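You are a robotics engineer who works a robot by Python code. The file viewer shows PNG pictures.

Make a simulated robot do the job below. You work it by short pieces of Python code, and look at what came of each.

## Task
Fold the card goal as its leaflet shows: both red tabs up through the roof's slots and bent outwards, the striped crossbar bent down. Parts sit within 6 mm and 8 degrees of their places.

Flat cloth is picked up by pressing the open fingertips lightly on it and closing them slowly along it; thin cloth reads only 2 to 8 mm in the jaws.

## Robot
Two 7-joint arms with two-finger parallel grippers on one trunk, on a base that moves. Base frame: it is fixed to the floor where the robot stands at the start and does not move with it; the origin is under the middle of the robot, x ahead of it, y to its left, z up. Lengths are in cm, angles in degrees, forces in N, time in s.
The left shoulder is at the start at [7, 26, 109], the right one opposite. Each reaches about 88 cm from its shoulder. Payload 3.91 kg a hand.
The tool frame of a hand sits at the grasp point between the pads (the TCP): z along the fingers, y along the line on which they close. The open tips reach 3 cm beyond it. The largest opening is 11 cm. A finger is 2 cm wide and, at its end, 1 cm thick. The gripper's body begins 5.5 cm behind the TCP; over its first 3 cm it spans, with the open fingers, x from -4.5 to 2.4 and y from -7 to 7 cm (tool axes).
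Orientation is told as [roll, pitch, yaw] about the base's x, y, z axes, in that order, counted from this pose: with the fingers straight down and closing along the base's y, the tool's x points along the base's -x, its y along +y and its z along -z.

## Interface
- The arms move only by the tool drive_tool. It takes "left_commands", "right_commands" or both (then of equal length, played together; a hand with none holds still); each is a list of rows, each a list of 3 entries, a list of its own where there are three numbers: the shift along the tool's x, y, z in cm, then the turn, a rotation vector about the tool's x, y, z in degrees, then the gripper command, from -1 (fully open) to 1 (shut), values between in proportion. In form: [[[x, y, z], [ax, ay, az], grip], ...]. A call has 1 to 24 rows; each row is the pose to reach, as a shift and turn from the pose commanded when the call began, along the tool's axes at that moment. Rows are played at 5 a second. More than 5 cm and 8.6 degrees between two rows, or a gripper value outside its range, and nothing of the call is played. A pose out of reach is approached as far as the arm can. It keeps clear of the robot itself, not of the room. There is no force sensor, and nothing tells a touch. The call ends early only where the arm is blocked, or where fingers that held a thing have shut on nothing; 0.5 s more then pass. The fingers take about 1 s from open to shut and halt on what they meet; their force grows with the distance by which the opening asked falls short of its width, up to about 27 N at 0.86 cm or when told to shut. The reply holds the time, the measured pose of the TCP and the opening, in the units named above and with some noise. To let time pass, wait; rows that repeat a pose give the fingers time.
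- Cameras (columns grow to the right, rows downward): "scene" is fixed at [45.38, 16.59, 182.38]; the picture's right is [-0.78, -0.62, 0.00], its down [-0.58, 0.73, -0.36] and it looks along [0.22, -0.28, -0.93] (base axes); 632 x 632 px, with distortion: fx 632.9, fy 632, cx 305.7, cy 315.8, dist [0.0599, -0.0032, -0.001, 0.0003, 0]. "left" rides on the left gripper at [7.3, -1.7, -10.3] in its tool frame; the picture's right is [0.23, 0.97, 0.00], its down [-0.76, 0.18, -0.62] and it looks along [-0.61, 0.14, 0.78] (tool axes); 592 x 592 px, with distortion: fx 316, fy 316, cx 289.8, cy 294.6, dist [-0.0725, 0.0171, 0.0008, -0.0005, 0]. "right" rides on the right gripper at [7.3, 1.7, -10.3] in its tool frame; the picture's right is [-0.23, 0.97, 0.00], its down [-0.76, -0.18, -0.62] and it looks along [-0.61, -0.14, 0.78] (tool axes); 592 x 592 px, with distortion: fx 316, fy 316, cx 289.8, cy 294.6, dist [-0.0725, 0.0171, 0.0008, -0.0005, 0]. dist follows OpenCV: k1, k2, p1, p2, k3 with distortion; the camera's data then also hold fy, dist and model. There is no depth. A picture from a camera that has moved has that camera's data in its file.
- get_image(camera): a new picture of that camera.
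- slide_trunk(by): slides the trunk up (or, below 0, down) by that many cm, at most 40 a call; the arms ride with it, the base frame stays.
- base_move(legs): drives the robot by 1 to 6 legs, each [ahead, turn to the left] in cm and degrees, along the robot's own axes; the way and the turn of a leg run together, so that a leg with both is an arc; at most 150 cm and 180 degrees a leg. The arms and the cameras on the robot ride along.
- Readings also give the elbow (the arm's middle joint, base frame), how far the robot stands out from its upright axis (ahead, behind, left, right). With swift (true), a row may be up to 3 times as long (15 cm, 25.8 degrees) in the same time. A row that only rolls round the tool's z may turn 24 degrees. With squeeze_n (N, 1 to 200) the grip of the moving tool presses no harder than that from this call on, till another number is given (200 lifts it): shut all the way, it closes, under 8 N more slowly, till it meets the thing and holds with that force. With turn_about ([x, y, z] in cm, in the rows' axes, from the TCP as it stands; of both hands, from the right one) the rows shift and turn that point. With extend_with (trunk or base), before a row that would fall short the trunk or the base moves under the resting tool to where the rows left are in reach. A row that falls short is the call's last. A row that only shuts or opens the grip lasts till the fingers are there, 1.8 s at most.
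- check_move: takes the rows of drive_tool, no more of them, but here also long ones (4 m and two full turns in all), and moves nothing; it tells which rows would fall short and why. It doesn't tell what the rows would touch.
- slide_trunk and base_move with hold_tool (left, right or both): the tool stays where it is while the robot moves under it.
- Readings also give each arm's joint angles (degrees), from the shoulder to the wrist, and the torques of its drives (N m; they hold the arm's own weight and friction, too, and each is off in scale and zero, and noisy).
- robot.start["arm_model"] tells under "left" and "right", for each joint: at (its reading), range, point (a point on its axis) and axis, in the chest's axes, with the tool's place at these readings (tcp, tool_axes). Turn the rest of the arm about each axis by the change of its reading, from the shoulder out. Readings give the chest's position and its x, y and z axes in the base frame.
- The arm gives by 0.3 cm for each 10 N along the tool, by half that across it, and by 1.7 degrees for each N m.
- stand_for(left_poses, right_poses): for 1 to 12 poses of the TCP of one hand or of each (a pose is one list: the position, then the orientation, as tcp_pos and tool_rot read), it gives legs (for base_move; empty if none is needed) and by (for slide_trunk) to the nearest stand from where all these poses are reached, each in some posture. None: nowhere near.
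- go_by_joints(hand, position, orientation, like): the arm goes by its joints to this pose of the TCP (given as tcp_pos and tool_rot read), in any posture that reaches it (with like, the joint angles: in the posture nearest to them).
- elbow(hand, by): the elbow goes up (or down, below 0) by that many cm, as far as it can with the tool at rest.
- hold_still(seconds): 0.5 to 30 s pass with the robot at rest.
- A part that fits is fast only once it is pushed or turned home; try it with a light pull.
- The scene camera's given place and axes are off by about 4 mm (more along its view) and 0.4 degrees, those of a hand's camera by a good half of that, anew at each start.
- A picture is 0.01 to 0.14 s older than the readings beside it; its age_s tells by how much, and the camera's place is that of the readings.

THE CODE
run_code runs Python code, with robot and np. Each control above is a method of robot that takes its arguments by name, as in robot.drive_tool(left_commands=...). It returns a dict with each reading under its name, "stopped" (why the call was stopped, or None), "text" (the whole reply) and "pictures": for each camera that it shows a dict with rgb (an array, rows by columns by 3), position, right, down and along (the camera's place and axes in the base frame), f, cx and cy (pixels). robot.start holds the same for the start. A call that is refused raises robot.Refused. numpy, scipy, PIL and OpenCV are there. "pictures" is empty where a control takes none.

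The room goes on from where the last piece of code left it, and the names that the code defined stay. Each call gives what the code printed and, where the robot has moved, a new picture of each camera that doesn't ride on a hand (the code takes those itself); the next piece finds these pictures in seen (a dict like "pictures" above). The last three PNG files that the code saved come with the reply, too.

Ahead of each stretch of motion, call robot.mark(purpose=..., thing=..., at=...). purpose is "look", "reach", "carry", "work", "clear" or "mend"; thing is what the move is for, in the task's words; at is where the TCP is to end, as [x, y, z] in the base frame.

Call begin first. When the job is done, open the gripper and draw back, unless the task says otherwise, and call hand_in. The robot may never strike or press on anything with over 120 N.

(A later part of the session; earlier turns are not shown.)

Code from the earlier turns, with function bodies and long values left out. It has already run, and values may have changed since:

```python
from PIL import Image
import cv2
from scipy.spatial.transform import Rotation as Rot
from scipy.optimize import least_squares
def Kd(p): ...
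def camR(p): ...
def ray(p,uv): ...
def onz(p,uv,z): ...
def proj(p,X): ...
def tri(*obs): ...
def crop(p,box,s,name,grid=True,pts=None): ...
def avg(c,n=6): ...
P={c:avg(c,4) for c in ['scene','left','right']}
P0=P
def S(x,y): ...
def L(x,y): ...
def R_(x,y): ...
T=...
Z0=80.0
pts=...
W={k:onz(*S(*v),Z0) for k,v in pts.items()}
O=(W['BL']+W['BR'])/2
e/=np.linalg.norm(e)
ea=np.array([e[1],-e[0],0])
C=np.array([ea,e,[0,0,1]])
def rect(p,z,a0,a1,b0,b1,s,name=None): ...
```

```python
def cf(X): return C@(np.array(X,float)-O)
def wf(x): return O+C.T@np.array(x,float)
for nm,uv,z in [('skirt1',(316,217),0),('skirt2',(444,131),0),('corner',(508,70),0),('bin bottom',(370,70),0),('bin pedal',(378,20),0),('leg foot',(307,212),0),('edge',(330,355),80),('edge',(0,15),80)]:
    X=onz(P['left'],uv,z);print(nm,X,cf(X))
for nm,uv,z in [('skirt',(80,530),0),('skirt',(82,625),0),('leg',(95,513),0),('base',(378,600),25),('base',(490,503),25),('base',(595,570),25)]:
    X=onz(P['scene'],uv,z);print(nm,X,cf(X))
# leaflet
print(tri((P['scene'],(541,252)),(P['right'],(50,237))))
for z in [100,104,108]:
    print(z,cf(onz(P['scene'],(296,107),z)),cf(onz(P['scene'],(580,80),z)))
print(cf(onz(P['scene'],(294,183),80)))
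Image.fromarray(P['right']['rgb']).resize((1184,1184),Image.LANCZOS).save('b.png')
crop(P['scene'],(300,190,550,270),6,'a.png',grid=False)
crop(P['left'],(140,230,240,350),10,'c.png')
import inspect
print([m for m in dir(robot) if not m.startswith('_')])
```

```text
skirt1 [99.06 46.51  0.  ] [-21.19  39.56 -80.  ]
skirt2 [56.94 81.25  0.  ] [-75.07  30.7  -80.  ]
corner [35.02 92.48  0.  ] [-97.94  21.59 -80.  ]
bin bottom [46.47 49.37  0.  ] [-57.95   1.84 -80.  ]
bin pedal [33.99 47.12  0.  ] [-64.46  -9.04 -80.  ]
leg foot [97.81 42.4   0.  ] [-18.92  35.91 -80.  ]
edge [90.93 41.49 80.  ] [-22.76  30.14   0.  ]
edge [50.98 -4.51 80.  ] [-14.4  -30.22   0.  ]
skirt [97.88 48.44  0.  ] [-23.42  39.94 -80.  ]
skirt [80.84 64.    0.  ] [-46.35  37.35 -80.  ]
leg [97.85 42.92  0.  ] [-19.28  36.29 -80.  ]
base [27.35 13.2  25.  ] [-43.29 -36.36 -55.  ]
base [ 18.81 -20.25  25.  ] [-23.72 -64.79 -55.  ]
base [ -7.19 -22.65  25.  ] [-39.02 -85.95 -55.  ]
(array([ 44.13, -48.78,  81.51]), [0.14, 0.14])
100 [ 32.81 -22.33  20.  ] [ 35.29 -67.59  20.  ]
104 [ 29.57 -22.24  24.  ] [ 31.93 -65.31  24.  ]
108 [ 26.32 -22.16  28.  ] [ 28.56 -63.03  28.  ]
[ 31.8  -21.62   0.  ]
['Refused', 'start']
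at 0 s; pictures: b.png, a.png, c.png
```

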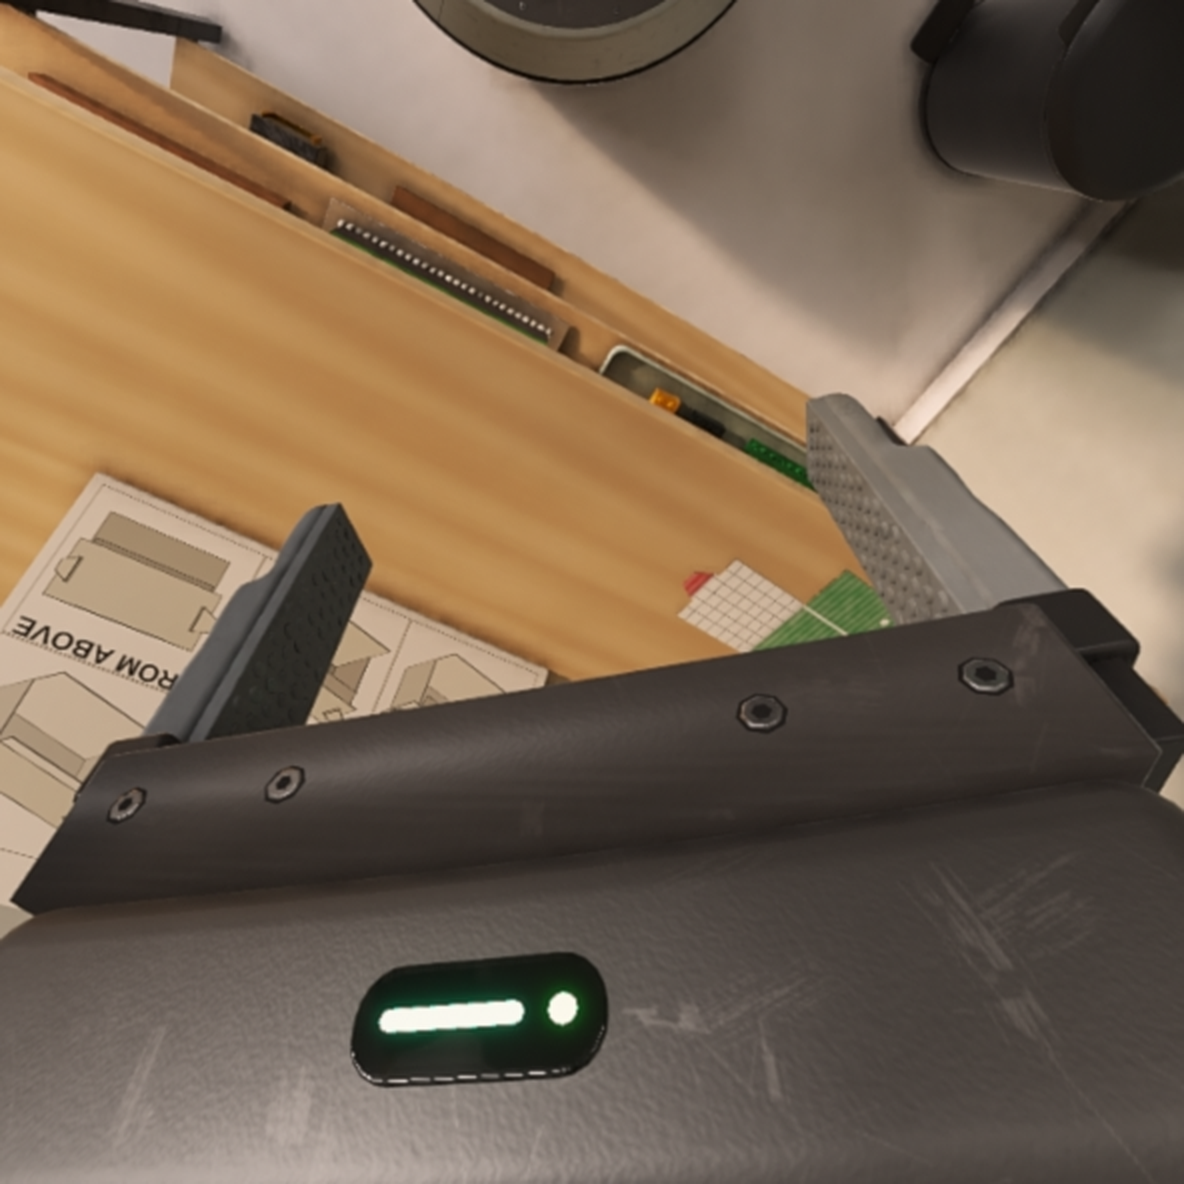

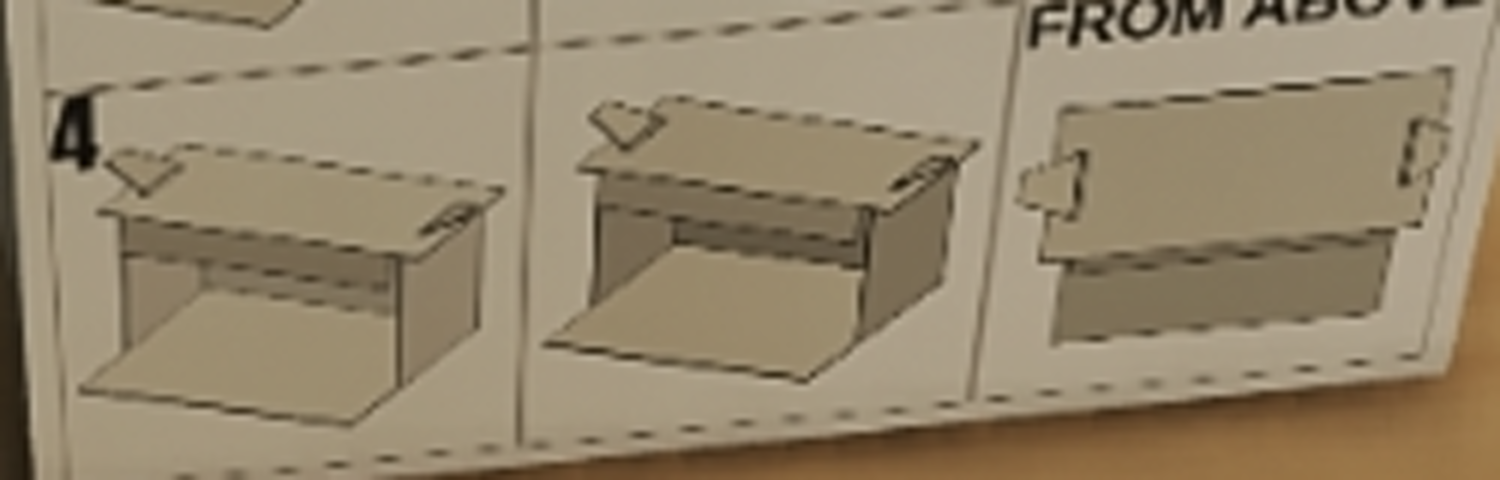

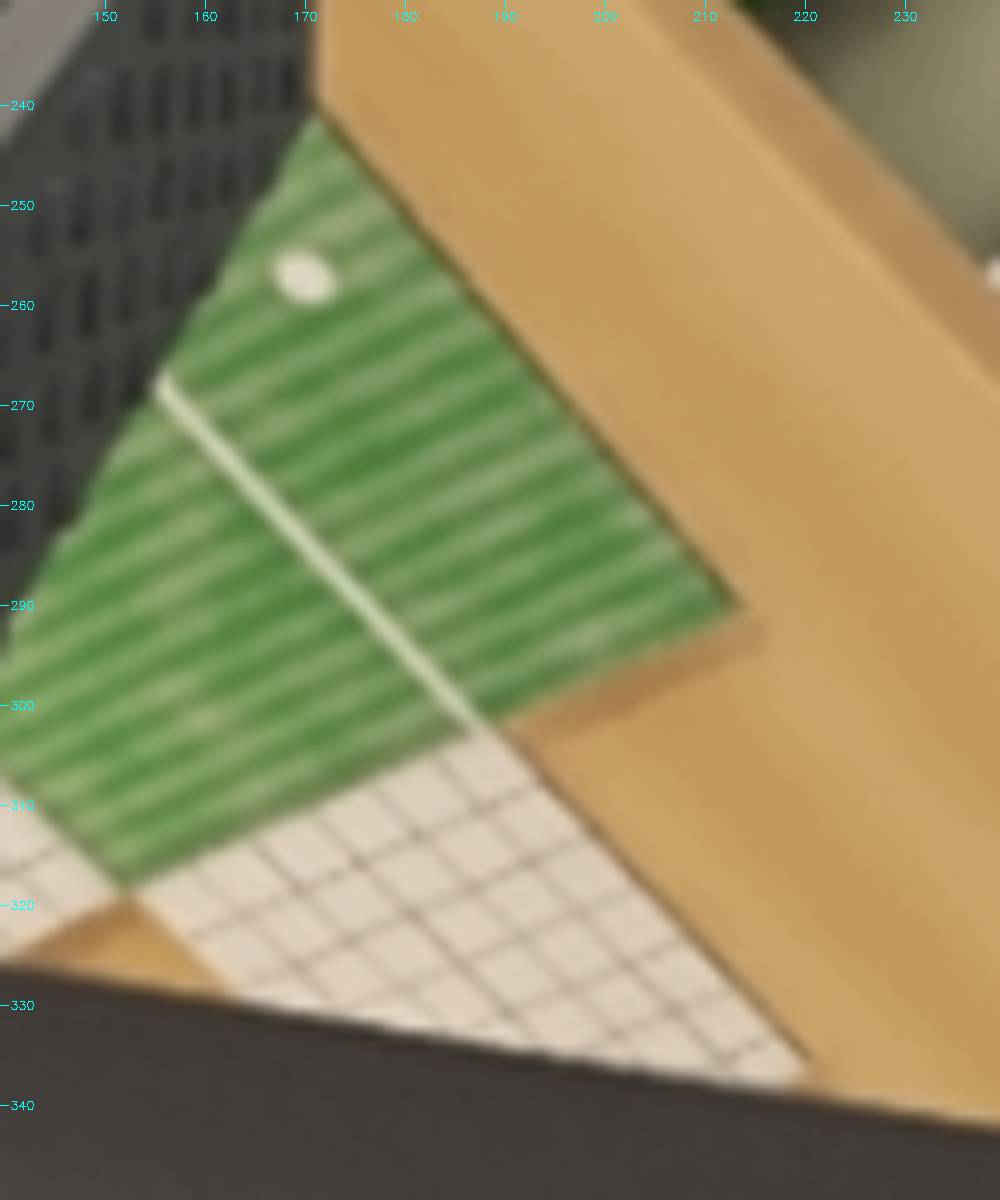

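```python
def circ(X):
    X=np.array(X)[:,:2];f=least_squares(lambda p:np.linalg.norm(X-p[:2],axis=1)-p[2],[*X.mean(0),10]);return f.x
lidL=[(400,70),(410,28),(445,127),(487,106),(511,55),(503,12),(415,112)]
lidR=[(525,68),(530,35),(548,98),(575,97),(533,88),(545,10)]
for z in [30,35,40,45,50]:
    print(z,circ([cf(onz(P['left'],u,z)) for u in lidL]),circ([cf(onz(P['right'],u,z)) for u in lidR]))
print('bottom',circ([cf(onz(P['left'],u,0)) for u in [(369,70),(372,45),(381,28),(374,90),(383,100)]]+[cf(onz(P['right'],u,0)) for u in [(461,55),(465,35),(476,12),(466,75),(477,84)]]))
print('pedal',[cf(onz(P['left'],u,3)) for u in [(372,17),(380,28),(388,2)]])
print('shelf',[cf(onz(P['scene'],u,z)) for u in [(85,505),(440,440)] for z in (20,40,50)])
# rectify the leaflet
src=np.float32([(296.0,106.8),(580.3,79.6),(540.6,251.8),(305.7,274.8)])
K,d=Kd(P['scene'])
ps=avg('scene',10)
und=cv2.undistortPoints(src[None],K,d,P=K)[0]
Wd,Hd=2100,1485
H=cv2.getPerspectiveTransform(np.float32([(0,0),(Wd,0),(Wd,Hd),(0,Hd)]),und)
h=np.linalg.inv(K)@H;print('aspect',np.linalg.norm(h[:,0])*Wd/(np.linalg.norm(h[:,1])*Hd))
g=np.stack(np.meshgrid(np.arange(Wd),np.arange(Hd)),-1).reshape(-1,2);g=np.c_[g,np.ones(len(g))]@h.T
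uv=cv2.projectPoints(g,np.zeros(3),np.zeros(3),K,d)[0].reshape(Hd,Wd,2).astype(np.float32)
LF=cv2.remap(ps['rgb'],uv[...,0],uv[...,1],cv2.INTER_LANCZOS4)
Image.fromarray(LF[830:1450,40:1400]).save('a.png');Image.fromarray(LF[830:1450,1380:2100]).save('b.png');Image.fromarray(LF[200:830,720:2100]).save('c.png')
```

```text
30 [-71.21   6.07  13.24] [-71.55   7.93  13.09]
35 [-69.32   4.96  12.5 ] [-69.13   4.99  12.4 ]
40 [-67.44   3.84  11.75] [-66.71   2.05  11.71]
45 [-65.55   2.73  11.01] [-64.29  -0.89  11.01]
50 [-63.67   1.62  10.27] [-61.87  -3.82  10.32]
bottom [-69.69   5.13  12.81]
pedal [array([-62.48, -10.59, -77.  ]), array([-63.68,  -7.13, -77.  ]), array([-67.65, -11.72, -77.  ])]
shelf [array([-18.88,  32.61, -60.  ]), array([-20.74,  26.06, -40.  ]), array([-21.67,  22.79, -30.  ]), array([ -7.64, -56.05, -60.  ]), array([-10.89, -51.68, -40.  ]), array([-12.51, -49.49, -30.  ])]
Traceback (most recent call last):
  File "code6", line 17, in <module>
    H=cv2.getPerspectiveTransform(np.float32([(0,0),(Wd,0),(Wd,Hd),(0,Hd)]),und)
cv2.error: OpenCV(4.12.0) /io/opencv/modules/imgproc/src/imgwarp.cpp:3565: error: (-215:Assertion failed) src.checkVector(2, CV_32F) == 4 && dst.checkVector(2, CV_32F) == 4 in function 'getPerspectiveTransform'
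at 0 s; pictures: none, as the robot has not moved
```

```python
und=cv2.undistortPoints(src[None],K,d,P=K).reshape(4,2).astype(np.float32)
H=cv2.getPerspectiveTransform(np.float32([(0,0),(Wd,0),(Wd,Hd),(0,Hd)]),und)
h=np.linalg.inv(K)@H;print('aspect',np.linalg.norm(h[:,0])*Wd/(np.linalg.norm(h[:,1])*Hd))
g=np.stack(np.meshgrid(np.arange(Wd),np.arange(Hd)),-1).reshape(-1,2);g=np.c_[g,np.ones(len(g))]@h.T
x=g[:,0]/g[:,2];y=g[:,1]/g[:,2];r2=x*x+y*y;k=1+d[0]*r2+d[1]*r2*r2
u=(x*k+2*d[2]*x*y+d[3]*(r2+2*x*x))*K[0,0]+K[0,2];v=(y*k+d[2]*(r2+2*y*y)+2*d[3]*x*y)*K[1,1]+K[1,2]
LF=cv2.remap(ps['rgb'],u.reshape(Hd,Wd).astype(np.float32),v.reshape(Hd,Wd).astype(np.float32),cv2.INTER_LANCZOS4)
Image.fromarray(LF[830:1450,40:1400]).save('a.png');Image.fromarray(LF[830:1450,1380:2100]).save('b.png');Image.fromarray(LF[200:830,720:2100]).save('c.png')
```

```text
aspect 1.4011560200740905
at 0 s; pictures: a.png, b.png, c.png
```

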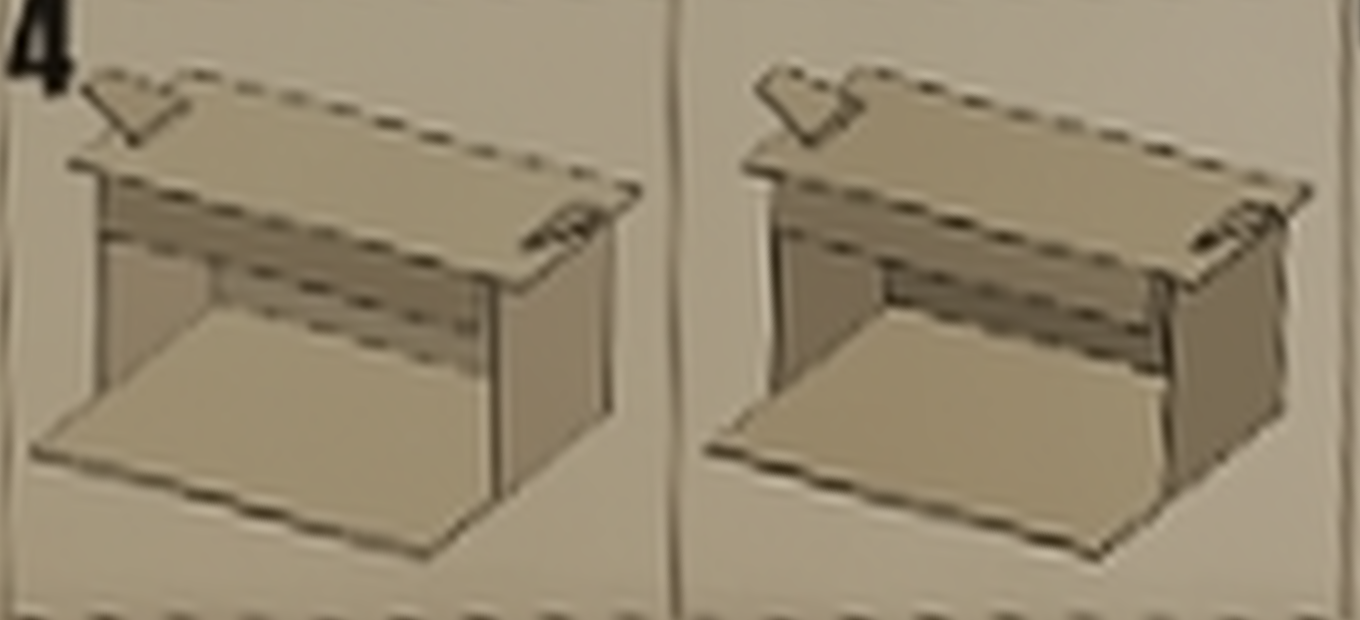

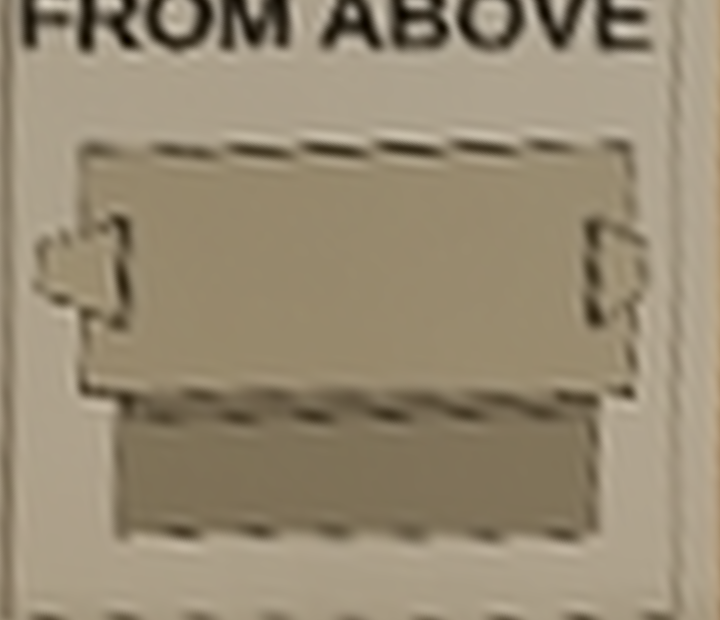

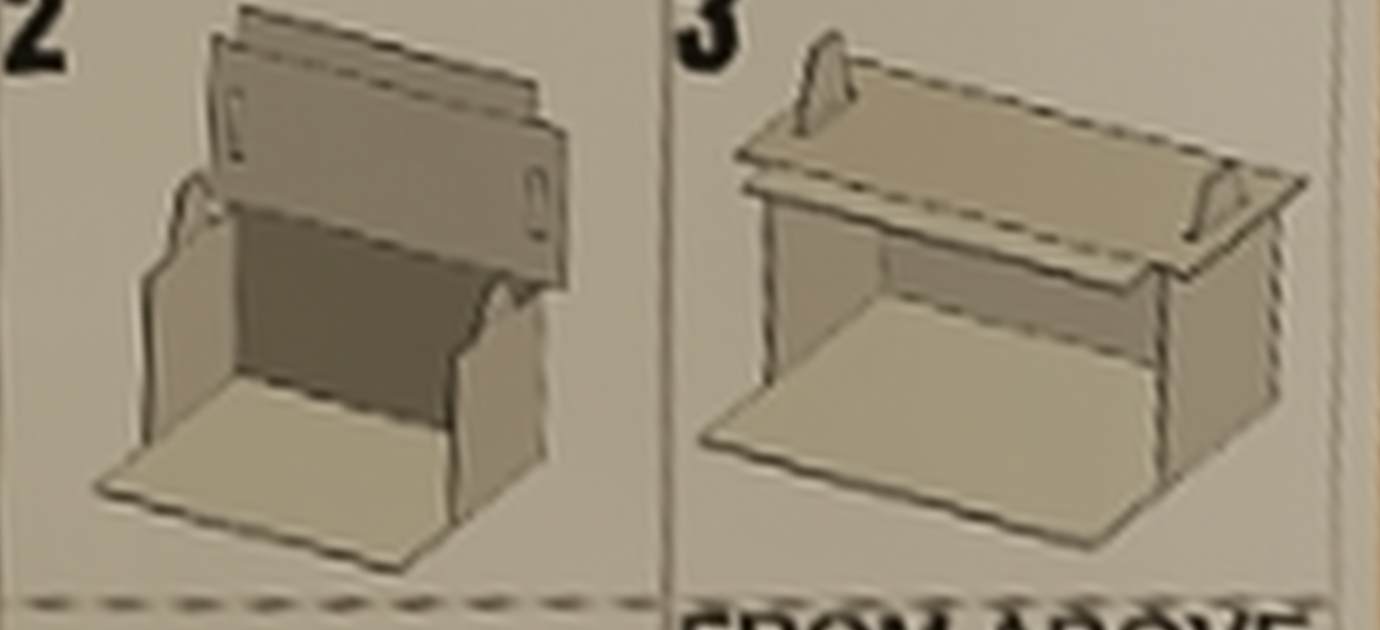

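```python
AM=robot.start['arm_model']
for h_ in AM:
    for k in ['at','range','point','axis','tcp','tool_axes']: AM[h_][k]=np.array(AM[h_][k],float)
    AM[h_]['axis']/=np.linalg.norm(AM[h_]['axis'],axis=1)[:,None]
def rod(ax,deg):
    t=np.radians(deg);x,y,z=ax;Kx=np.array([[0,-z,y],[z,0,-x],[-y,x,0]]);return np.eye(3)+np.sin(t)*Kx+(1-np.cos(t))*Kx@Kx
def fk(h,q):
    m=AM[h];R=np.eye(3);t=np.zeros(3);ps=[];axs=[]
    for i in range(7):
        p=m['point'][i];ps.append(R@p+t);axs.append(R@m['axis'][i])
        Ri=rod(m['axis'][i],q[i]-m['at'][i]);t=t+R@(p-Ri@p);R=R@Ri
    return R@m['tcp']+t,R@m['tool_axes'].T,np.array(ps),np.array(axs)
def ik(h,p,R,q0,it=60,center=0.3):
    m=AM[h];q=np.array(q0,float);lo,hi=m['range'].T
    for i in range(it):
        x,Rx,ps,axs=fk(h,q)
        e=np.r_[(p-x)/30,cv2.Rodrigues(R@Rx.T)[0].ravel()]
        J=np.r_[np.cross(axs,x-ps).T/30,axs.T]
        Ji=J.T@np.linalg.inv(J@J.T+1e-3*np.eye(6))
        g=(np.exp(-(q-lo)/15)-np.exp(-(hi-q)/15))*(center if i<it-8 else 0)
        n=np.linalg.svd(J)[2][-1]
        dq=Ji@e+n*(n@g);s=np.abs(dq).max()
        if s>0.35:dq*=0.35/s
        q=np.clip(q+np.degrees(dq),lo,hi)
    x,Rx,ps,axs=fk(h,q)
    err=np.linalg.norm(p-x)+np.degrees(np.linalg.norm(cv2.Rodrigues(R@Rx.T)[0]))/3
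    return q,err,min((q-lo).min(),(hi-q).min()),ps
EA,EB,EZ=np.eye(3)
def vert(xdir):  # fingers down, tool x heading (deg from +a toward +b)
    x=np.array([np.cos(np.radians(xdir)),np.sin(np.radians(xdir)),0]);z=-EZ;return np.c_[x,np.cross(z,x),z]
def tip2tcp(t,R): return np.array(t,float)-3*R[:,2]
def test(h,stand,tip,R,seeds):
    a,b,hd,zc=stand;Rs=rod(EZ,hd);o=np.array([a,b,zc-80])
    p=Rs.T@(tip2tcp(tip,R)-o);best=None
    for s in seeds:
        q,err,mg,ps=ik(h,p,Rs.T@R,s,it=45)
        sc=mg if err<0.2 else -err
        if best is None or sc>best[0]: best=(sc,q,Rs@ps[3]+o)
    return best
def poses(xl,xr):
    Ls={'A':((-4,15.7,0),vert(xl)),'B':((-4,13.9,5),rod(EA,40)@vert(xl)),'C':((-4,17,2),vert(xl)),'D':((-4,7,7),vert(xl))}
    Rs={'H':((-4,-5,0),rod(EA,30)@vert(xr)),'A':((-4,-15.7,0),vert(xr)),'B':((-4,-13.9,5),rod(EA,-40)@vert(xr)),'E':((13.2,-9.2,0),vert(xr)),'F':((8.5,-9.2,10),rod(EB,-50)@vert(xr)),'P':((15,-4,10),vert(xr)),'Q':((-6,-3,9),vert(xr))}
    return Ls,Rs
seeds=[[70,30,0,50,0,0,0],[100,30,-60,50,-30,60,90],[100,30,-60,50,-30,60,-90],[70,30,60,50,30,-60,0]]
import time;t0=time.time()
for stand in [(-47,-42,35,109),(-47,-42,35,122)]:
  print(stand)
  for xl,xr in [(90,-90),(-90,90)]:
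    Ls,Rs=poses(xl,xr)
    Ls['H']=((-11,1,0),rod(EB,-40)@vert(180 if xl<0 else 0))
    for h_,D in [('left',Ls),('right',Rs)]:
        for k,(t,R) in D.items():
            sc,q,el=test(h_,stand,t,R,seeds+[AM[h_]['at']]);print(h_,xl if h_=='left' else xr,k,round(sc,1),q.round(),el.round())
print(time.time()-t0)
```

```text
(-47, -42, 35, 109)
left 90 A 16.5 [ 101.    7. -131.   47.  -67.   34.    8.] [-27.   7.  34.]
left 90 B 6.6 [ 109.   -4. -134.   73.  -77.   -0.   38.] [-24.   0.  39.]
left 90 C 13.0 [ 102.    6. -134.   44.  -67.   39.    6.] [-27.   6.  35.]
left 90 D 18.9 [ 113.    7. -128.   69.  -65.   33.   27.] [-28.   6.  42.]
left 90 H 19.6 [ 87.  43. -98. 124. -50. -35. -56.] [-45.  20.  27.]
right -90 H 32.3 [  94.    9. -103.   96.  -52.  -13.  119.] [  6. -40.  31.]
right -90 A 23.3 [ 108.    1. -118.   95.  -61.   16.  129.] [  2. -37.  40.]
right -90 B -15.7 [  95.  -23. -147.   30.   65.  115. -130.] [ -8. -26.  30.]
right -90 E 4.1 [ 100.  -13. -143.   36.  -59.   49.   94.] [ -2. -30.  33.]
right -90 F 1.9 [ 115.  -21. -131.   79.  -80.   -4.  130.] [ -9. -28.  42.]
right -90 P 4.8 [ 88. -18.  -1.  10.  -0. -98. -37.] [ -4. -29.  31.]
right -90 Q 2.2 [ 116.  -21. -125.   60.  -61.   43.  119.] [ -9. -28.  43.]
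left -90 A 5.9 [ 105.    6. -141.   53.  -55.   40. -162.] [-27.   6.  36.]
left -90 B 7.5 [ 109.   -4. -135.   73.  -77.    0. -142.] [-24.   0.  39.]
left -90 C 3.0 [ 106.    6. -144.   51.  -55.   44. -163.] [-27.   6.  37.]
left -90 D 15.1 [ 115.    6. -132.   70.  -60.   36. -150.] [-28.   5.  43.]
left -90 H 19.7 [ 83.  43. -93. 124. -54. -35. 123.] [-45.  20.  25.]
right 90 H 32.1 [  94.    9. -104.   96.  -51.  -12.  -61.] [  6. -40.  31.]
right 90 A 23.6 [ 109.    1. -119.   95.  -60.   16.  -51.] [  2. -37.  40.]
right 90 B -15.7 [  95.  -23. -147.   30.   65.  115.   50.] [ -8. -26.  30.]
right 90 E 3.9 [ 100.  -13. -143.   36.  -58.   49.  -86.] [ -2. -30.  33.]
right 90 F 1.8 [ 116.  -21. -131.   79.  -79.   -4.  -50.] [ -9. -28.  42.]
right 90 P 4.8 [ 88. -18.  -1.  10.   0. -98. 143.] [ -4. -29.  31.]
right 90 Q 2.1 [ 117.  -21. -126.   60.  -60.   44.  -60.] [-10. -28.  43.]
(-47, -42, 35, 122)
left 90 A 14.3 [ 85.  -9. 131.  30.  61.  32. 113.] [-24.   2.  36.]
left 90 B 8.8 [  46.    7.  -38.   73.  -34. -106.  -66.] [-34.   2.  18.]
left 90 C 12.8 [ 87.  -7. 134.  29.  61.  36. 111.] [-24.   3.  38.]
left 90 D 20.6 [  97.    8. -123.   64.  -63.   20.   24.] [-27.   7.  45.]
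left 90 H 32.3 [ 55.  43. -82. 112. -36. -41. -88.] [-49.  17.  25.]
right -90 H 32.5 [ 73.   9. -96.  84. -48. -24.  99.] [  5. -41.  30.]
right -90 A 21.8 [  90.   -0. -118.   85.  -62.    2.  120.] [  3. -35.  40.]
right -90 B -11.4 [  52.  -23.  -30.   40.   -5. -115.  -16.] [-12. -30.  23.]
right -90 E 12.2 [ 59. -11.  -7.  30. -35. -89.  -7.] [ -3. -34.  26.]
right -90 F 6.1 [  54.    1.  -72.   82.    3. -109.    1.] [ -2. -39.  21.]
right -90 P -1.0 [ 81. -18.  -3.   2.   0. -82. -37.] [ -4. -29.  39.]
right -90 Q 1.9 [  99.  -21. -123.   54.  -64.   27.  114.] [ -8. -27.  45.]
left -90 A 16.3 [ 52.  -4. -10.  45.  39. -99.  26.] [-28.  -1.  21.]
left -90 B 8.9 [  46.    7.  -39.   74.  -30. -106.  111.] [-34.   2.  18.]
left -90 C 14.6 [  54.   -3.  -11.   44.   41. -100.   24.] [-28.  -0.  22.]
left -90 D 17.4 [  99.    6. -130.   66.  -57.   24. -152.] [-26.   6.  46.]
left -90 H 33.1 [ 38.  38. -55. 111. -50. -45.  83.] [-52.  13.  18.]
right 90 H 32.4 [ 73.   9. -97.  85. -48. -23. -81.] [  5. -41.  31.]
right 90 A 22.6 [  91.   -0. -119.   85.  -61.    3.  -59.] [  3. -35.  41.]
right 90 B -18.7 [  62.  -23.  -61.    8.   55. -115.  104.] [-11. -28.  27.]
right 90 E 7.3 [ 55. -16. -12.  36.  22. -93. 123.] [ -7. -32.  24.]
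right 90 F 1.4 [  95.  -21. -130.   67.  -83.  -21.  -51.] [ -7. -27.  43.]
right 90 P -1.0 [ 81. -18.  -3.   2.   0. -82. 143.] [ -4. -29.  39.]
right 90 Q 1.8 [  99.  -21. -123.   54.  -64.   28.  -66.] [ -8. -27.  46.]
2.246278762817383
at 0 s; pictures: none, as the robot has not moved
```

```python
Ls,Rs=poses(90,90)
Ls['H']=((-11,1,0),rod(EB,-40)@vert(180))
Rs['B']=((-4,-14.9,3.3),rod(EA,-25)@vert(90))
Rs['B2']=((-4,-14.3,4.4),rod(EA,-35)@vert(90))
sd={'left':[[101,7,-131,47,-67,34,8]],'right':[[109,1,-119,95,-60,16,-51]]}
for ab in [(-47,-42),(-46,-39),(-46,-46)]:
 for hd in [40,50,60]:
  for zc in [109,120,130,140]:
    stand=(*ab,hd,zc);s=''
    for h_,D in [('left',Ls),('right',Rs)]:
        for k,(t,R) in D.items():
            sc,q,el=test(h_,stand,t,R,sd[h_]);s+=f' {h_[0]}{k}:{sc:.0f}'
    print(stand,s)
```

```text
(-47, -42, 40, 109)  lA:4 lB:6 lC:-1 lD:18 lH:24 rH:35 rA:24 rB:6 rE:16 rF:6 rP:-16 rQ:10 rB2:-12
(-47, -42, 40, 120)  lA:-3 lB:6 lC:-6 lD:20 lH:34 rH:38 rA:23 rB:6 rE:15 rF:3 rP:-14 rQ:10 rB2:-14
(-47, -42, 40, 130)  lA:-23 lB:15 lC:-23 lD:18 lH:48 rH:37 rA:23 rB:1 rE:-9 rF:1 rP:-22 rQ:9 rB2:-25
(-47, -42, 40, 140)  lA:-28 lB:14 lC:-25 lD:-6 lH:50 rH:32 rA:25 rB:-23 rE:-28 rF:20 rP:-28 rQ:2 rB2:-40
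(-47, -42, 50, 109)  lA:-21 lB:-3 lC:-23 lD:0 lH:35 rH:31 rA:23 rB:13 rE:19 rF:6 rP:6 rQ:23 rB2:1
(-47, -42, 50, 120)  lA:-24 lB:7 lC:-27 lD:-1 lH:44 rH:38 rA:23 rB:14 rE:21 rF:3 rP:15 rQ:23 rB2:3
(-47, -42, 50, 130)  lA:-28 lB:-27 lC:-28 lD:-12 lH:44 rH:46 rA:24 rB:12 rE:25 rF:1 rP:12 rQ:22 rB2:-4
(-47, -42, 50, 140)  lA:-30 lB:-48 lC:-30 lD:-28 lH:38 rH:45 rA:28 rB:9 rE:-9 rF:2 rP:-11 rQ:22 rB2:-29
(-47, -42, 60, 109)  lA:-19 lB:-30 lC:-20 lD:-14 lH:34 rH:21 rA:21 rB:14 rE:17 rF:4 rP:13 rQ:22 rB2:7
(-47, -42, 60, 120)  lA:-23 lB:-8 lC:-23 lD:-19 lH:34 rH:30 rA:22 rB:15 rE:21 rF:2 rP:17 rQ:22 rB2:9
(-47, -42, 60, 130)  lA:-27 lB:-37 lC:-27 lD:-22 lH:32 rH:43 rA:24 rB:15 rE:26 rF:1 rP:21 rQ:23 rB2:9
(-47, -42, 60, 140)  lA:-31 lB:-46 lC:-31 lD:-26 lH:25 rH:48 rA:30 rB:15 rE:33 rF:1 rP:26 rQ:25 rB2:0
(-46, -39, 40, 109)  lA:17 lB:6 lC:14 lD:20 lH:20 rH:34 rA:25 rB:11 rE:19 rF:6 rP:-2 rQ:15 rB2:-1
(-46, -39, 40, 120)  lA:16 lB:5 lC:14 lD:21 lH:30 rH:38 rA:23 rB:11 rE:21 rF:3 rP:5 rQ:15 rB2:-2
(-46, -39, 40, 130)  lA:-8 lB:7 lC:-7 lD:21 lH:43 rH:41 rA:23 rB:8 rE:19 rF:1 rP:-4 rQ:14 rB2:-13
(-46, -39, 40, 140)  lA:-26 lB:18 lC:-27 lD:12 lH:50 rH:36 rA:26 rB:-6 rE:-23 rF:7 rP:-24 rQ:11 rB2:-32
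(-46, -39, 50, 109)  lA:-10 lB:-2 lC:-13 lD:4 lH:30 rH:24 rA:23 rB:16 rE:19 rF:6 rP:14 rQ:24 rB2:7
(-46, -39, 50, 120)  lA:-19 lB:0 lC:-20 lD:4 lH:39 rH:33 rA:23 rB:15 rE:22 rF:3 rP:18 rQ:23 rB2:8
(-46, -39, 50, 130)  lA:-25 lB:10 lC:-24 lD:-1 lH:45 rH:46 rA:24 rB:14 rE:25 rF:1 rP:21 rQ:23 rB2:7
(-46, -39, 50, 140)  lA:-29 lB:-7 lC:-30 lD:-25 lH:39 rH:47 rA:28 rB:12 rE:23 rF:1 rP:16 rQ:23 rB2:-14
(-46, -39, 60, 109)  lA:-18 lB:-22 lC:-18 lD:-12 lH:33 rH:15 rA:14 rB:16 rE:17 rF:4 rP:13 rQ:22 rB2:10
(-46, -39, 60, 120)  lA:-21 lB:-29 lC:-21 lD:-14 lH:34 rH:24 rA:21 rB:16 rE:21 rF:2 rP:17 rQ:23 rB2:11
(-46, -39, 60, 130)  lA:-25 lB:-15 lC:-25 lD:-20 lH:33 rH:37 rA:24 rB:16 rE:26 rF:0 rP:21 rQ:23 rB2:11
(-46, -39, 60, 140)  lA:-29 lB:-41 lC:-30 lD:-25 lH:27 rH:48 rA:30 rB:16 rE:32 rF:0 rP:26 rQ:25 rB2:9
(-46, -46, 40, 109)  lA:-6 lB:7 lC:-11 lD:15 lH:27 rH:32 rA:24 rB:-3 rE:2 rF:2 rP:-23 rQ:1 rB2:-20
(-46, -46, 40, 120)  lA:-12 lB:7 lC:-15 lD:19 lH:37 rH:32 rA:23 rB:-4 rE:-6 rF:1 rP:-25 rQ:1 rB2:-24
(-46, -46, 40, 130)  lA:-22 lB:19 lC:-22 lD:18 lH:50 rH:30 rA:22 rB:-14 rE:-25 rF:0 rP:-26 rQ:-3 rB2:-33
(-46, -46, 40, 140)  lA:-26 lB:-37 lC:-26 lD:-12 lH:53 rH:24 rA:18 rB:-34 rE:-29 rF:14 rP:-29 rQ:-8 rB2:-37
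(-46, -46, 50, 109)  lA:-23 lB:1 lC:-23 lD:-6 lH:38 rH:33 rA:24 rB:10 rE:18 rF:5 rP:-9 rQ:18 rB2:-11
(-46, -46, 50, 120)  lA:-27 lB:-7 lC:-26 lD:-7 lH:46 rH:38 rA:23 rB:12 rE:21 rF:2 rP:-3 rQ:19 rB2:-12
(-46, -46, 50, 130)  lA:-28 lB:-29 lC:-28 lD:-19 lH:47 rH:44 rA:24 rB:10 rE:12 rF:1 rP:-10 rQ:17 rB2:-23
(-46, -46, 50, 140)  lA:-30 lB:-48 lC:-30 lD:-30 lH:40 rH:39 rA:27 rB:-17 rE:-23 rF:11 rP:-22 rQ:12 rB2:-38
(-46, -46, 60, 109)  lA:-22 lB:-19 lC:-22 lD:-18 lH:38 rH:28 rA:22 rB:13 rE:18 rF:4 rP:11 rQ:21 rB2:3
(-46, -46, 60, 120)  lA:-26 lB:-21 lC:-27 lD:-20 lH:37 rH:37 rA:23 rB:14 rE:21 rF:2 rP:17 rQ:22 rB2:5
(-46, -46, 60, 130)  lA:-29 lB:-39 lC:-30 lD:-24 lH:34 rH:47 rA:25 rB:14 rE:25 rF:1 rP:21 rQ:23 rB2:3
(-46, -46, 60, 140)  lA:-33 lB:-41 lC:-33 lD:-26 lH:26 rH:48 rA:29 rB:13 rE:14 rF:2 rP:6 rQ:24 rB2:-22
at 0 s; pictures: none, as the robot has not moved
```

```python
V=vert(90);HL=rod(EB,-40)@vert(180)
Ls={'A':((-4,15.7,0),V),'B':((-4,11.9,6.7),rod(EA,40)@V),'C':((-4,16.5,3),V),'D':((-4,7,6.5),V),'H':((-11,1,0),HL),'T':((-4,9,9.5),HL),'X':((-9,1,8),HL)}
Rs={'H':((-4.5,-5.5,0),rod(EA,38)@V),'A':((-4,-15.7,0),V),'B':((-4,-13.4,5.4),rod(EA,-30)@V),'C':((-4,-17,2),rod(EA,15)@V),'D':((-4,-7,6.5),rod(EA,15)@V),'E':((13.2,-9.2,0),V),'F':((9.3,-9.2,9.3),rod(EB,-45)@V),'P':((13.5,-9,4),rod(EA,40)@V),'P2':((1,-4,14.5),rod(EA,40)@V),'Q':((-6,-4,9),rod(EA,35)@V),'T':((-4,-9,9.3),rod(EA,15)@V)}
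for ab in [(-43,-37.5)]:
 for hd in [36,40,44,48]:
  for zc in [103,109,116,123]:
    stand=(*ab,hd,zc);s=''
    for h_,D in [('left',Ls),('right',Rs)]:
        for k,(t,R) in D.items():
            sc,q,el=test(h_,stand,t,R,sd[h_]);s+=f' {h_[0]}{k}:{sc:.0f}'
    print(stand,s)
for h_,D in [('left',Ls),('right',Rs)]:
    for k,(t,R) in D.items():
        sc,q,el=test(h_,(-43,-37.5,41,109),t,R,sd[h_]);print(h_,k,q.round(),el.round())
def legs_end(legs,s=(-51.35,-65.64,48.85)):
    x,y,h=s
    for d,t in legs:
        for i in range(50):
            h+=t/100;x+=d/50*np.cos(np.radians(h));y+=d/50*np.sin(np.radians(h));h+=t/100
    return np.array([x,y,h])
f=least_squares(lambda p:legs_end([(5,p[0]),(p[1],0),(6,p[2])])-[-43,-37.5,41],[30,20,-35]);print(f.x)
# base outline
for z in [25,30,35]:
    print(z,circ([onz(P['scene'],u,z) for u in [(374,615),(385,565),(420,522),(490,502),(520,506),(570,535),(598,575)]]))
print(circ([onz(P['right'],u,5) for u in [(208,0),(230,22),(260,37),(292,41),(330,33),(365,2)]]))
```

```text
(-43, -37.5, 36, 103)  lA:18 lB:9 lC:17 lD:21 lH:6 lT:26 lX:8 rH:24 rA:26 rB:-2 rC:17 rD:29 rE:20 rF:7 rP:40 rP2:33 rQ:27 rT:30
(-43, -37.5, 36, 109)  lA:20 lB:8 lC:19 lD:22 lH:9 lT:26 lX:9 rH:27 rA:25 rB:-1 rC:18 rD:28 rE:21 rF:6 rP:43 rP2:31 rQ:27 rT:30
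(-43, -37.5, 36, 116)  lA:21 lB:7 lC:20 lD:22 lH:16 lT:28 lX:12 rH:33 rA:24 rB:-1 rC:22 rD:27 rE:21 rF:5 rP:46 rP2:32 rQ:29 rT:29
(-43, -37.5, 36, 123)  lA:22 lB:6 lC:21 lD:22 lH:24 lT:33 lX:18 rH:40 rA:23 rB:-2 rC:28 rD:27 rE:21 rF:4 rP:47 rP2:35 rQ:34 rT:28
(-43, -37.5, 40, 103)  lA:19 lB:9 lC:17 lD:21 lH:9 lT:31 lX:12 rH:20 rA:26 rB:4 rC:13 rD:29 rE:20 rF:10 rP:37 rP2:29 rQ:23 rT:29
(-43, -37.5, 40, 109)  lA:20 lB:8 lC:19 lD:22 lH:13 lT:30 lX:13 rH:23 rA:25 rB:5 rC:14 rD:29 rE:21 rF:9 rP:39 rP2:27 rQ:23 rT:29
(-43, -37.5, 40, 116)  lA:20 lB:6 lC:20 lD:22 lH:19 lT:33 lX:16 rH:29 rA:24 rB:5 rC:18 rD:29 rE:21 rF:7 rP:42 rP2:28 rQ:25 rT:29
(-43, -37.5, 40, 123)  lA:21 lB:5 lC:21 lD:22 lH:28 lT:37 lX:22 rH:37 rA:23 rB:4 rC:25 rD:28 rE:22 rF:5 rP:47 rP2:30 rQ:30 rT:28
(-43, -37.5, 44, 103)  lA:17 lB:6 lC:15 lD:20 lH:13 lT:32 lX:16 rH:16 rA:23 rB:11 rC:9 rD:29 rE:20 rF:10 rP:33 rP2:25 rQ:19 rT:26
(-43, -37.5, 44, 109)  lA:19 lB:6 lC:18 lD:21 lH:17 lT:34 lX:17 rH:19 rA:24 rB:11 rC:10 rD:29 rE:21 rF:9 rP:34 rP2:23 rQ:19 rT:25
(-43, -37.5, 44, 116)  lA:20 lB:6 lC:20 lD:21 lH:23 lT:36 lX:20 rH:25 rA:24 rB:11 rC:14 rD:28 rE:22 rF:7 rP:38 rP2:23 rQ:21 rT:26
(-43, -37.5, 44, 123)  lA:19 lB:4 lC:20 lD:21 lH:31 lT:40 lX:25 rH:33 rA:23 rB:11 rC:21 rD:28 rE:23 rF:5 rP:44 rP2:26 rQ:26 rT:28
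(-43, -37.5, 48, 103)  lA:13 lB:2 lC:9 lD:14 lH:17 lT:33 lX:20 rH:12 rA:19 rB:13 rC:5 rD:25 rE:19 rF:10 rP:29 rP2:21 rQ:15 rT:22
(-43, -37.5, 48, 109)  lA:14 lB:2 lC:13 lD:15 lH:21 lT:35 lX:21 rH:16 rA:20 rB:14 rC:6 rD:25 rE:20 rF:9 rP:31 rP2:19 rQ:15 rT:21
(-43, -37.5, 48, 116)  lA:13 lB:2 lC:13 lD:15 lH:27 lT:37 lX:24 rH:22 rA:23 rB:14 rC:10 rD:27 rE:21 rF:7 rP:34 rP2:19 rQ:17 rT:21
(-43, -37.5, 48, 123)  lA:7 lB:2 lC:9 lD:14 lH:34 lT:41 lX:29 rH:30 rA:23 rB:14 rC:17 rD:27 rE:23 rF:5 rP:41 rP2:23 rQ:22 rT:25
left A [ 104.    5. -126.   63.  -65.   28.   18.] [-27.  12.  36.]
left B [ 115.  -14. -133.   84.  -76.    5.   49.] [-22.   0.  43.]
left C [ 107.    5. -127.   62.  -65.   31.   17.] [-28.  12.  38.]
left D [ 114.    3. -124.   79.  -62.   30.   35.] [-28.   9.  43.]
left H [  91.   32. -106.  130.  -50.  -40.  134.] [-41.  22.  29.]
left T [ 102.   34. -100.  113.  -51.  -17.  125.] [-42.  22.  35.]
left X [ 107.   29. -107.  130.  -52.  -28.  145.] [-40.  20.  38.]
right H [  93.   22. -106.  122.  -47.  -33.  -50.] [ 14. -37.  30.]
right A [ 111.   10. -119.  117.  -59.    8.  -35.] [  9. -32.  41.]
right B [ 118.  -16. -134.   83.  -69.   53.  -57.] [ -4. -22.  44.]
right C [ 111.   20. -116.  131.  -56.   -9.  -32.] [ 12. -38.  41.]
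right D [ 115.   10. -113.  112.  -55.    5.  -37.] [  8. -33.  44.]
right E [ 106.   11. -124.   76.  -63.   22.  -73.] [ 10. -32.  38.]
right F [ 123.  -13. -133.  103.  -75.   -1.  -33.] [ -4. -24.  47.]
right P [  94.   43. -101.  106.  -42.   -9.  -79.] [ 17. -51.  30.]
right P2 [ 112.   27. -104.  118.  -48.  -11.  -48.] [ 14. -42.  42.]
right Q [ 111.   16. -107.  122.  -50.  -18.  -35.] [ 11. -35.  41.]
right T [ 119.   13. -112.  116.  -55.    7.  -35.] [  8. -35.  46.]
[ 31.04  18.86 -38.89]
25 [ 3.84  1.4  26.82]
30 [ 5.16  1.88 25.97]
35 [ 6.48  2.36 25.12]
[-2.26 -0.01 30.81]
at 0 s; pictures: none, as the robot has not moved
```

```python
f=least_squares(lambda p:legs_end([(5,p[0]),(p[1],0),(6,p[2])])-[-43.3,-38,42.5],[30,20,-35]);print(f.x)
Rs_=rod(EZ,42.5)
robot.mark(purpose='reach',thing='card goal',at=list(map(float,wf(np.array([-43.3,-38,0])+Rs_@np.array([55.3,25.6,28.9])))))
r=robot.base_move(legs=[[5,float(f.x[0])],[float(f.x[1]),0],[6,float(f.x[2])]])
print(r['text']);x=r['robot x, y, heading'];print(cf([x[0],x[1],80]),x[2]+48.85)
P1={c:avg(c,4) for c in ['scene','left','right']}
Image.fromarray(np.hstack([P1['left']['rgb'],P1['right']['rgb']])).save('hands.png')
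```

```text
[ 31.37  18.28 -37.72]
time: 5.2
left_tcp_pos: [84.04, 31.12, 108.84]
left_tool_rot: [0.0, 0.0, -6.6]
left_width: 11.03
left_joint angles: [135.0, 21.9, -122.8, 83.0, -83.8, 42.1, 141.2]
left_joint torques: [15.76, -2.39, 6.0, -4.09, 0.12, 0.3, -0.37]
left_elbow: [63.85, 45.53, 133.47]
right_tcp_pos: [62.41, -1.06, 114.34]
right_tool_rot: [0.0, 0.0, -6.6]
right_width: 10.98
right_joint angles: [139.9, 15.6, -90.2, 110.6, -83.7, 49.5, -172.1]
right_joint torques: [14.86, 3.26, 5.02, -5.69, 0.24, 0.03, 0.13]
right_elbow: [53.4, -24.41, 137.8]
trunk travel left (down, up): [-60.0, 34.0]
robot x, y, heading: [26.0, 12.34, -6.7]
stands out: [60.8, 28.4, 45.9, 38.6]
chest position: [26.09, 12.17, 109.05]
chest axes: [[0.9934, -0.1147, -0.0004], [0.1147, 0.9934, 0.0003], [0.0003, -0.0003, 1.0]]
[-43.53 -37.94   0.  ] 42.15
at 5 s; pictures: scene, hands.png
```

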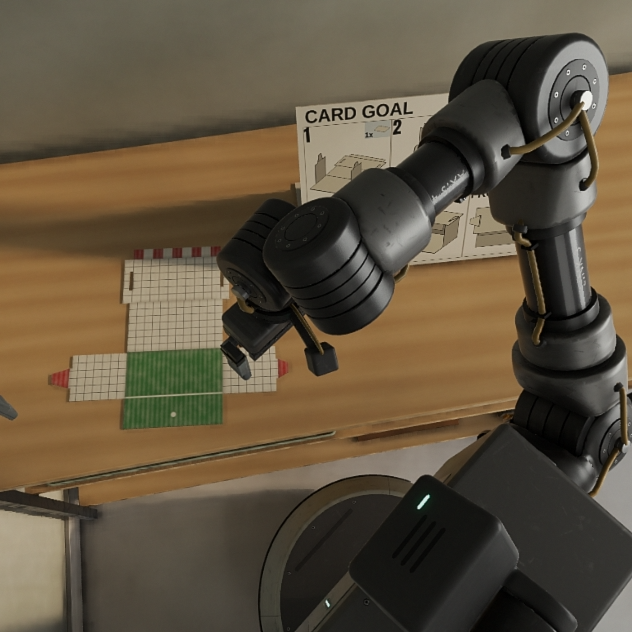

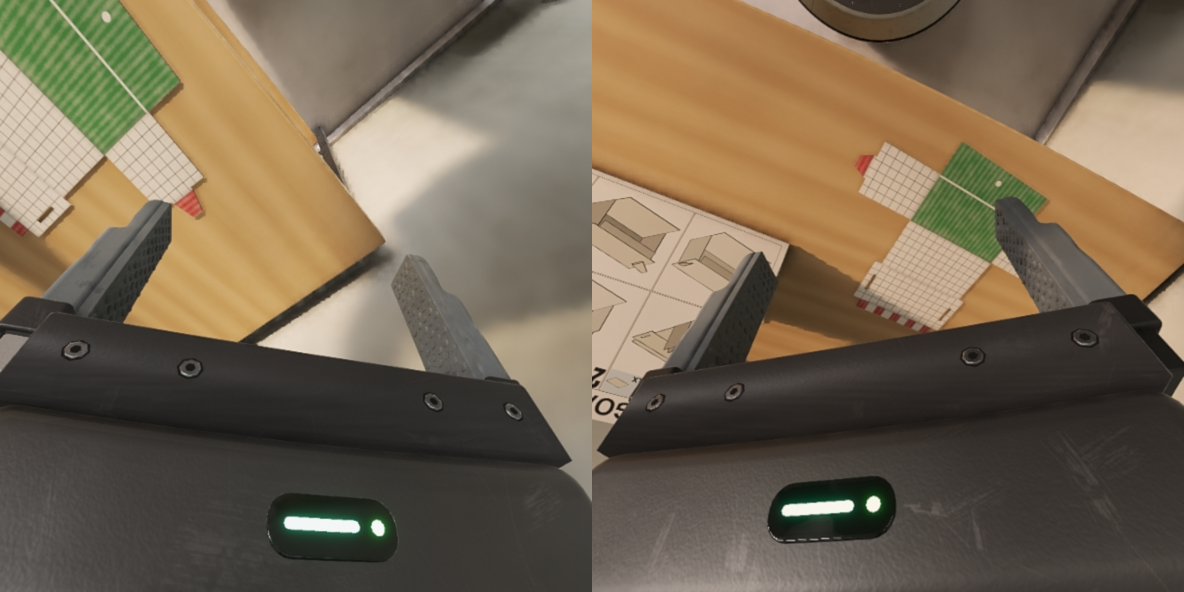

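```python
from scipy.spatial.transform import Slerp
from scipy.interpolate import PchipInterpolator
RT0=np.diag([-1.,1,-1])
def rpy2R(r): return Rot.from_euler('xyz',r,degrees=True).as_matrix()@RT0
def R2rpy(R): return Rot.from_matrix(R@RT0).as_euler('xyz',degrees=True)
def rv(R): return Rot.from_matrix(R).as_rotvec(degrees=True)
def rvR(v): return Rot.from_rotvec(v,degrees=True).as_matrix()
r=robot.get_image(camera='left');print(r['text'])
def read(n=8,cam='left'):
    rs=[robot.get_image(camera=cam) for i in range(n)]
    return {k:np.mean([x[k] for x in rs],0) for k in rs[0] if k not in('stopped','text','pictures')},rs
m,rs=read(12)
for k in m: print(k,m[k],np.std([x[k] for x in rs],0))
```

```text
taken
Traceback (most recent call last):
  File "code12", line 13, in <module>
    m,rs=read(12)
         ~~~~^^^^
  File "code12", line 12, in read
    return {k:np.mean([x[k] for x in rs],0) for k in rs[0] if k not in('stopped','text','pictures')},rs
              ~~~~~~~^^^^^^^^^^^^^^^^^^^^^^
TypeError: the resolved dtypes are not compatible with add.reduce. Resolved (dtype('<U1'), dtype('<U1'), dtype('<U2'))
at 5 s; pictures: none, as the robot has not moved
```

```python
print({k:v for k,v in r.items() if k!='pictures'})
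np.set_printoptions(precision=3,suppress=True)
for c in ['left','right']:
    ps=[robot.get_image(camera=c)['pictures'][c] for i in range(4)]
    print([ (p['position'],p['along']) for p in ps])
# mounts from the readings so far
rd=[({'left':([55.29,25.6,108.85],[0,-0.1,0]),'right':([37.68,-8.9,114.2],[0.1,-0.2,-0.1])},P0),({'left':([84.04,31.12,108.84],[0,0,-6.6]),'right':([62.41,-1.06,114.34],[0,0,-6.6])},P1)]
for d_,PP in rd:
    for c in ['left','right']:
        R=rpy2R(d_[c][1]);print(c,R.T@(PP[c]['position']-d_[c][0]),(camR(PP[c])@R).ravel())
CMD={'left':[np.array([84.04,31.12,108.84]),rpy2R([0,0,-6.6]),11.0],'right':[np.array([62.41,-1.06,114.34]),rpy2R([0,0,-6.6]),11.0]}
def cur(h):
    p,R,w=CMD[h];return (cf(p+3*R[:,2]),C@R,w)
def ease(n,kind='both'):
    t=np.arange(1,n+1)/n
    if kind=='lin':return t
    if kind=='both':return 0.5*t+0.5*(3*t*t-2*t**3)
    if kind=='out':return 0.4*t+0.6*(1-(1-t)**2)
    if kind=='in':return 0.4*t+0.6*t*t
def mix(A,B,s): return (np.array(A[0],float)*(1-s)+np.array(B[0],float)*s,A[1]@rvR(s*rv(A[1].T@B[1])),A[2]*(1-s)+B[2]*s)
def seg(A,B,n,kind='both'): return [mix(A,B,s) for s in ease(n,kind)]
def torows(h,path):
    p0,R0,_=CMD[h];rows=[]
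    for t,R,w in path:
        Rw=C.T@R;p=wf(t)-3*Rw[:,2]
        rows.append([[float(x) for x in R0.T@(p-p0)],[float(x) for x in rv(R0.T@Rw)],float(np.clip(1-2*w/11,-1,1))])
    return rows,[p,Rw,w]
LOG=[]
def kw_(L,R):
    n=max(len(L or []),len(R or []));kw={};end={}
    for h,pa in(('left',L),('right',R)):
        if pa: kw[h+'_commands'],end[h]=torows(h,list(pa)+[pa[-1]]*(n-len(pa)))
    return kw,end
def check(L=None,R=None): print(robot.check_move(**kw_(L,R)[0])['text'])
def meas(r,h):
    R=rpy2R(r[h+'_tool_rot']);return cf(np.array(r[h+'_tcp_pos'])+3*R[:,2]),C@R
def show(r,hs=('left','right')):
    for h in hs:
        t,R=meas(r,h);c=cur(h)
        print(h[0],'tip',t.round(2),'err',(t-c[0]).round(2),'rot',rv(R@c[1].T).round(1),'w',r[h+'_width'],'q',np.round(r[h+'_joint angles']).astype(int),'tq',r[h+'_joint torques'])
def go(L=None,R=None,quiet=False,**k):
    kw,end=kw_(L,R);r=robot.drive_tool(**kw,**k)
    if r['stopped']:
        print('STOPPED',r['text'])
        for h in end: CMD[h]=[np.array(r[h+'_tcp_pos']),rpy2R(r[h+'_tool_rot']),end[h][2]]
    else: CMD.update(end)
    LOG.append((r,{h:[np.copy(x) for x in CMD[h]] for h in CMD}))
    if not quiet: print('t',r['time'],'chest z',r['chest position'][2]);show(r)
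    return r
def mark(purpose,thing,pose): robot.mark(purpose=purpose,thing=thing,at=[round(float(x),2) for x in wf(tip2tcp(pose[0],pose[1]))])
RH=rod(EA,38)@V
pl=seg(cur('left'),((-4.03,15.7,3.5),V,9.2),22);pr=seg(cur('right'),((-6.3,-5.5,3.0),RH,9.0),22)
check(pl,pr)
```

```text
{'stopped': None, 'text': 'taken', 'taken': ''}
[(array([ 76.6 ,  30.24, 119.23]), array([ 0.62 ,  0.071, -0.782])), (array([ 76.6 ,  30.24, 119.23]), array([ 0.62 ,  0.071, -0.782])), (array([ 76.6 ,  30.24, 119.23]), array([ 0.62 ,  0.071, -0.782])), (array([ 76.6 ,  30.24, 119.23]), array([ 0.62 ,  0.071, -0.782]))]
[(array([ 55.29,   1.44, 124.45]), array([ 0.587, -0.208, -0.782])), (array([ 55.29,   1.44, 124.45]), array([ 0.587, -0.208, -0.782])), (array([ 55.29,   1.44, 124.45]), array([ 0.587, -0.208, -0.782])), (array([ 55.29,   1.44, 124.45]), array([ 0.587, -0.208, -0.782]))]
left [  7.182  -1.85  -10.343] [ 0.227  0.974 -0.    -0.762  0.178 -0.622 -0.606  0.141  0.783]
right [  7.277   1.585 -10.303] [-0.222  0.975 -0.001 -0.763 -0.174 -0.622 -0.607 -0.138  0.783]
left [  7.29   -1.729 -10.39 ] [ 0.227  0.974  0.    -0.761  0.178 -0.624 -0.607  0.141  0.782]
right [  7.36    1.665 -10.11 ] [-0.226  0.974 -0.001 -0.762 -0.177 -0.623 -0.607 -0.139  0.782]
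every row is in reach
at 5 s; pictures: scene
```

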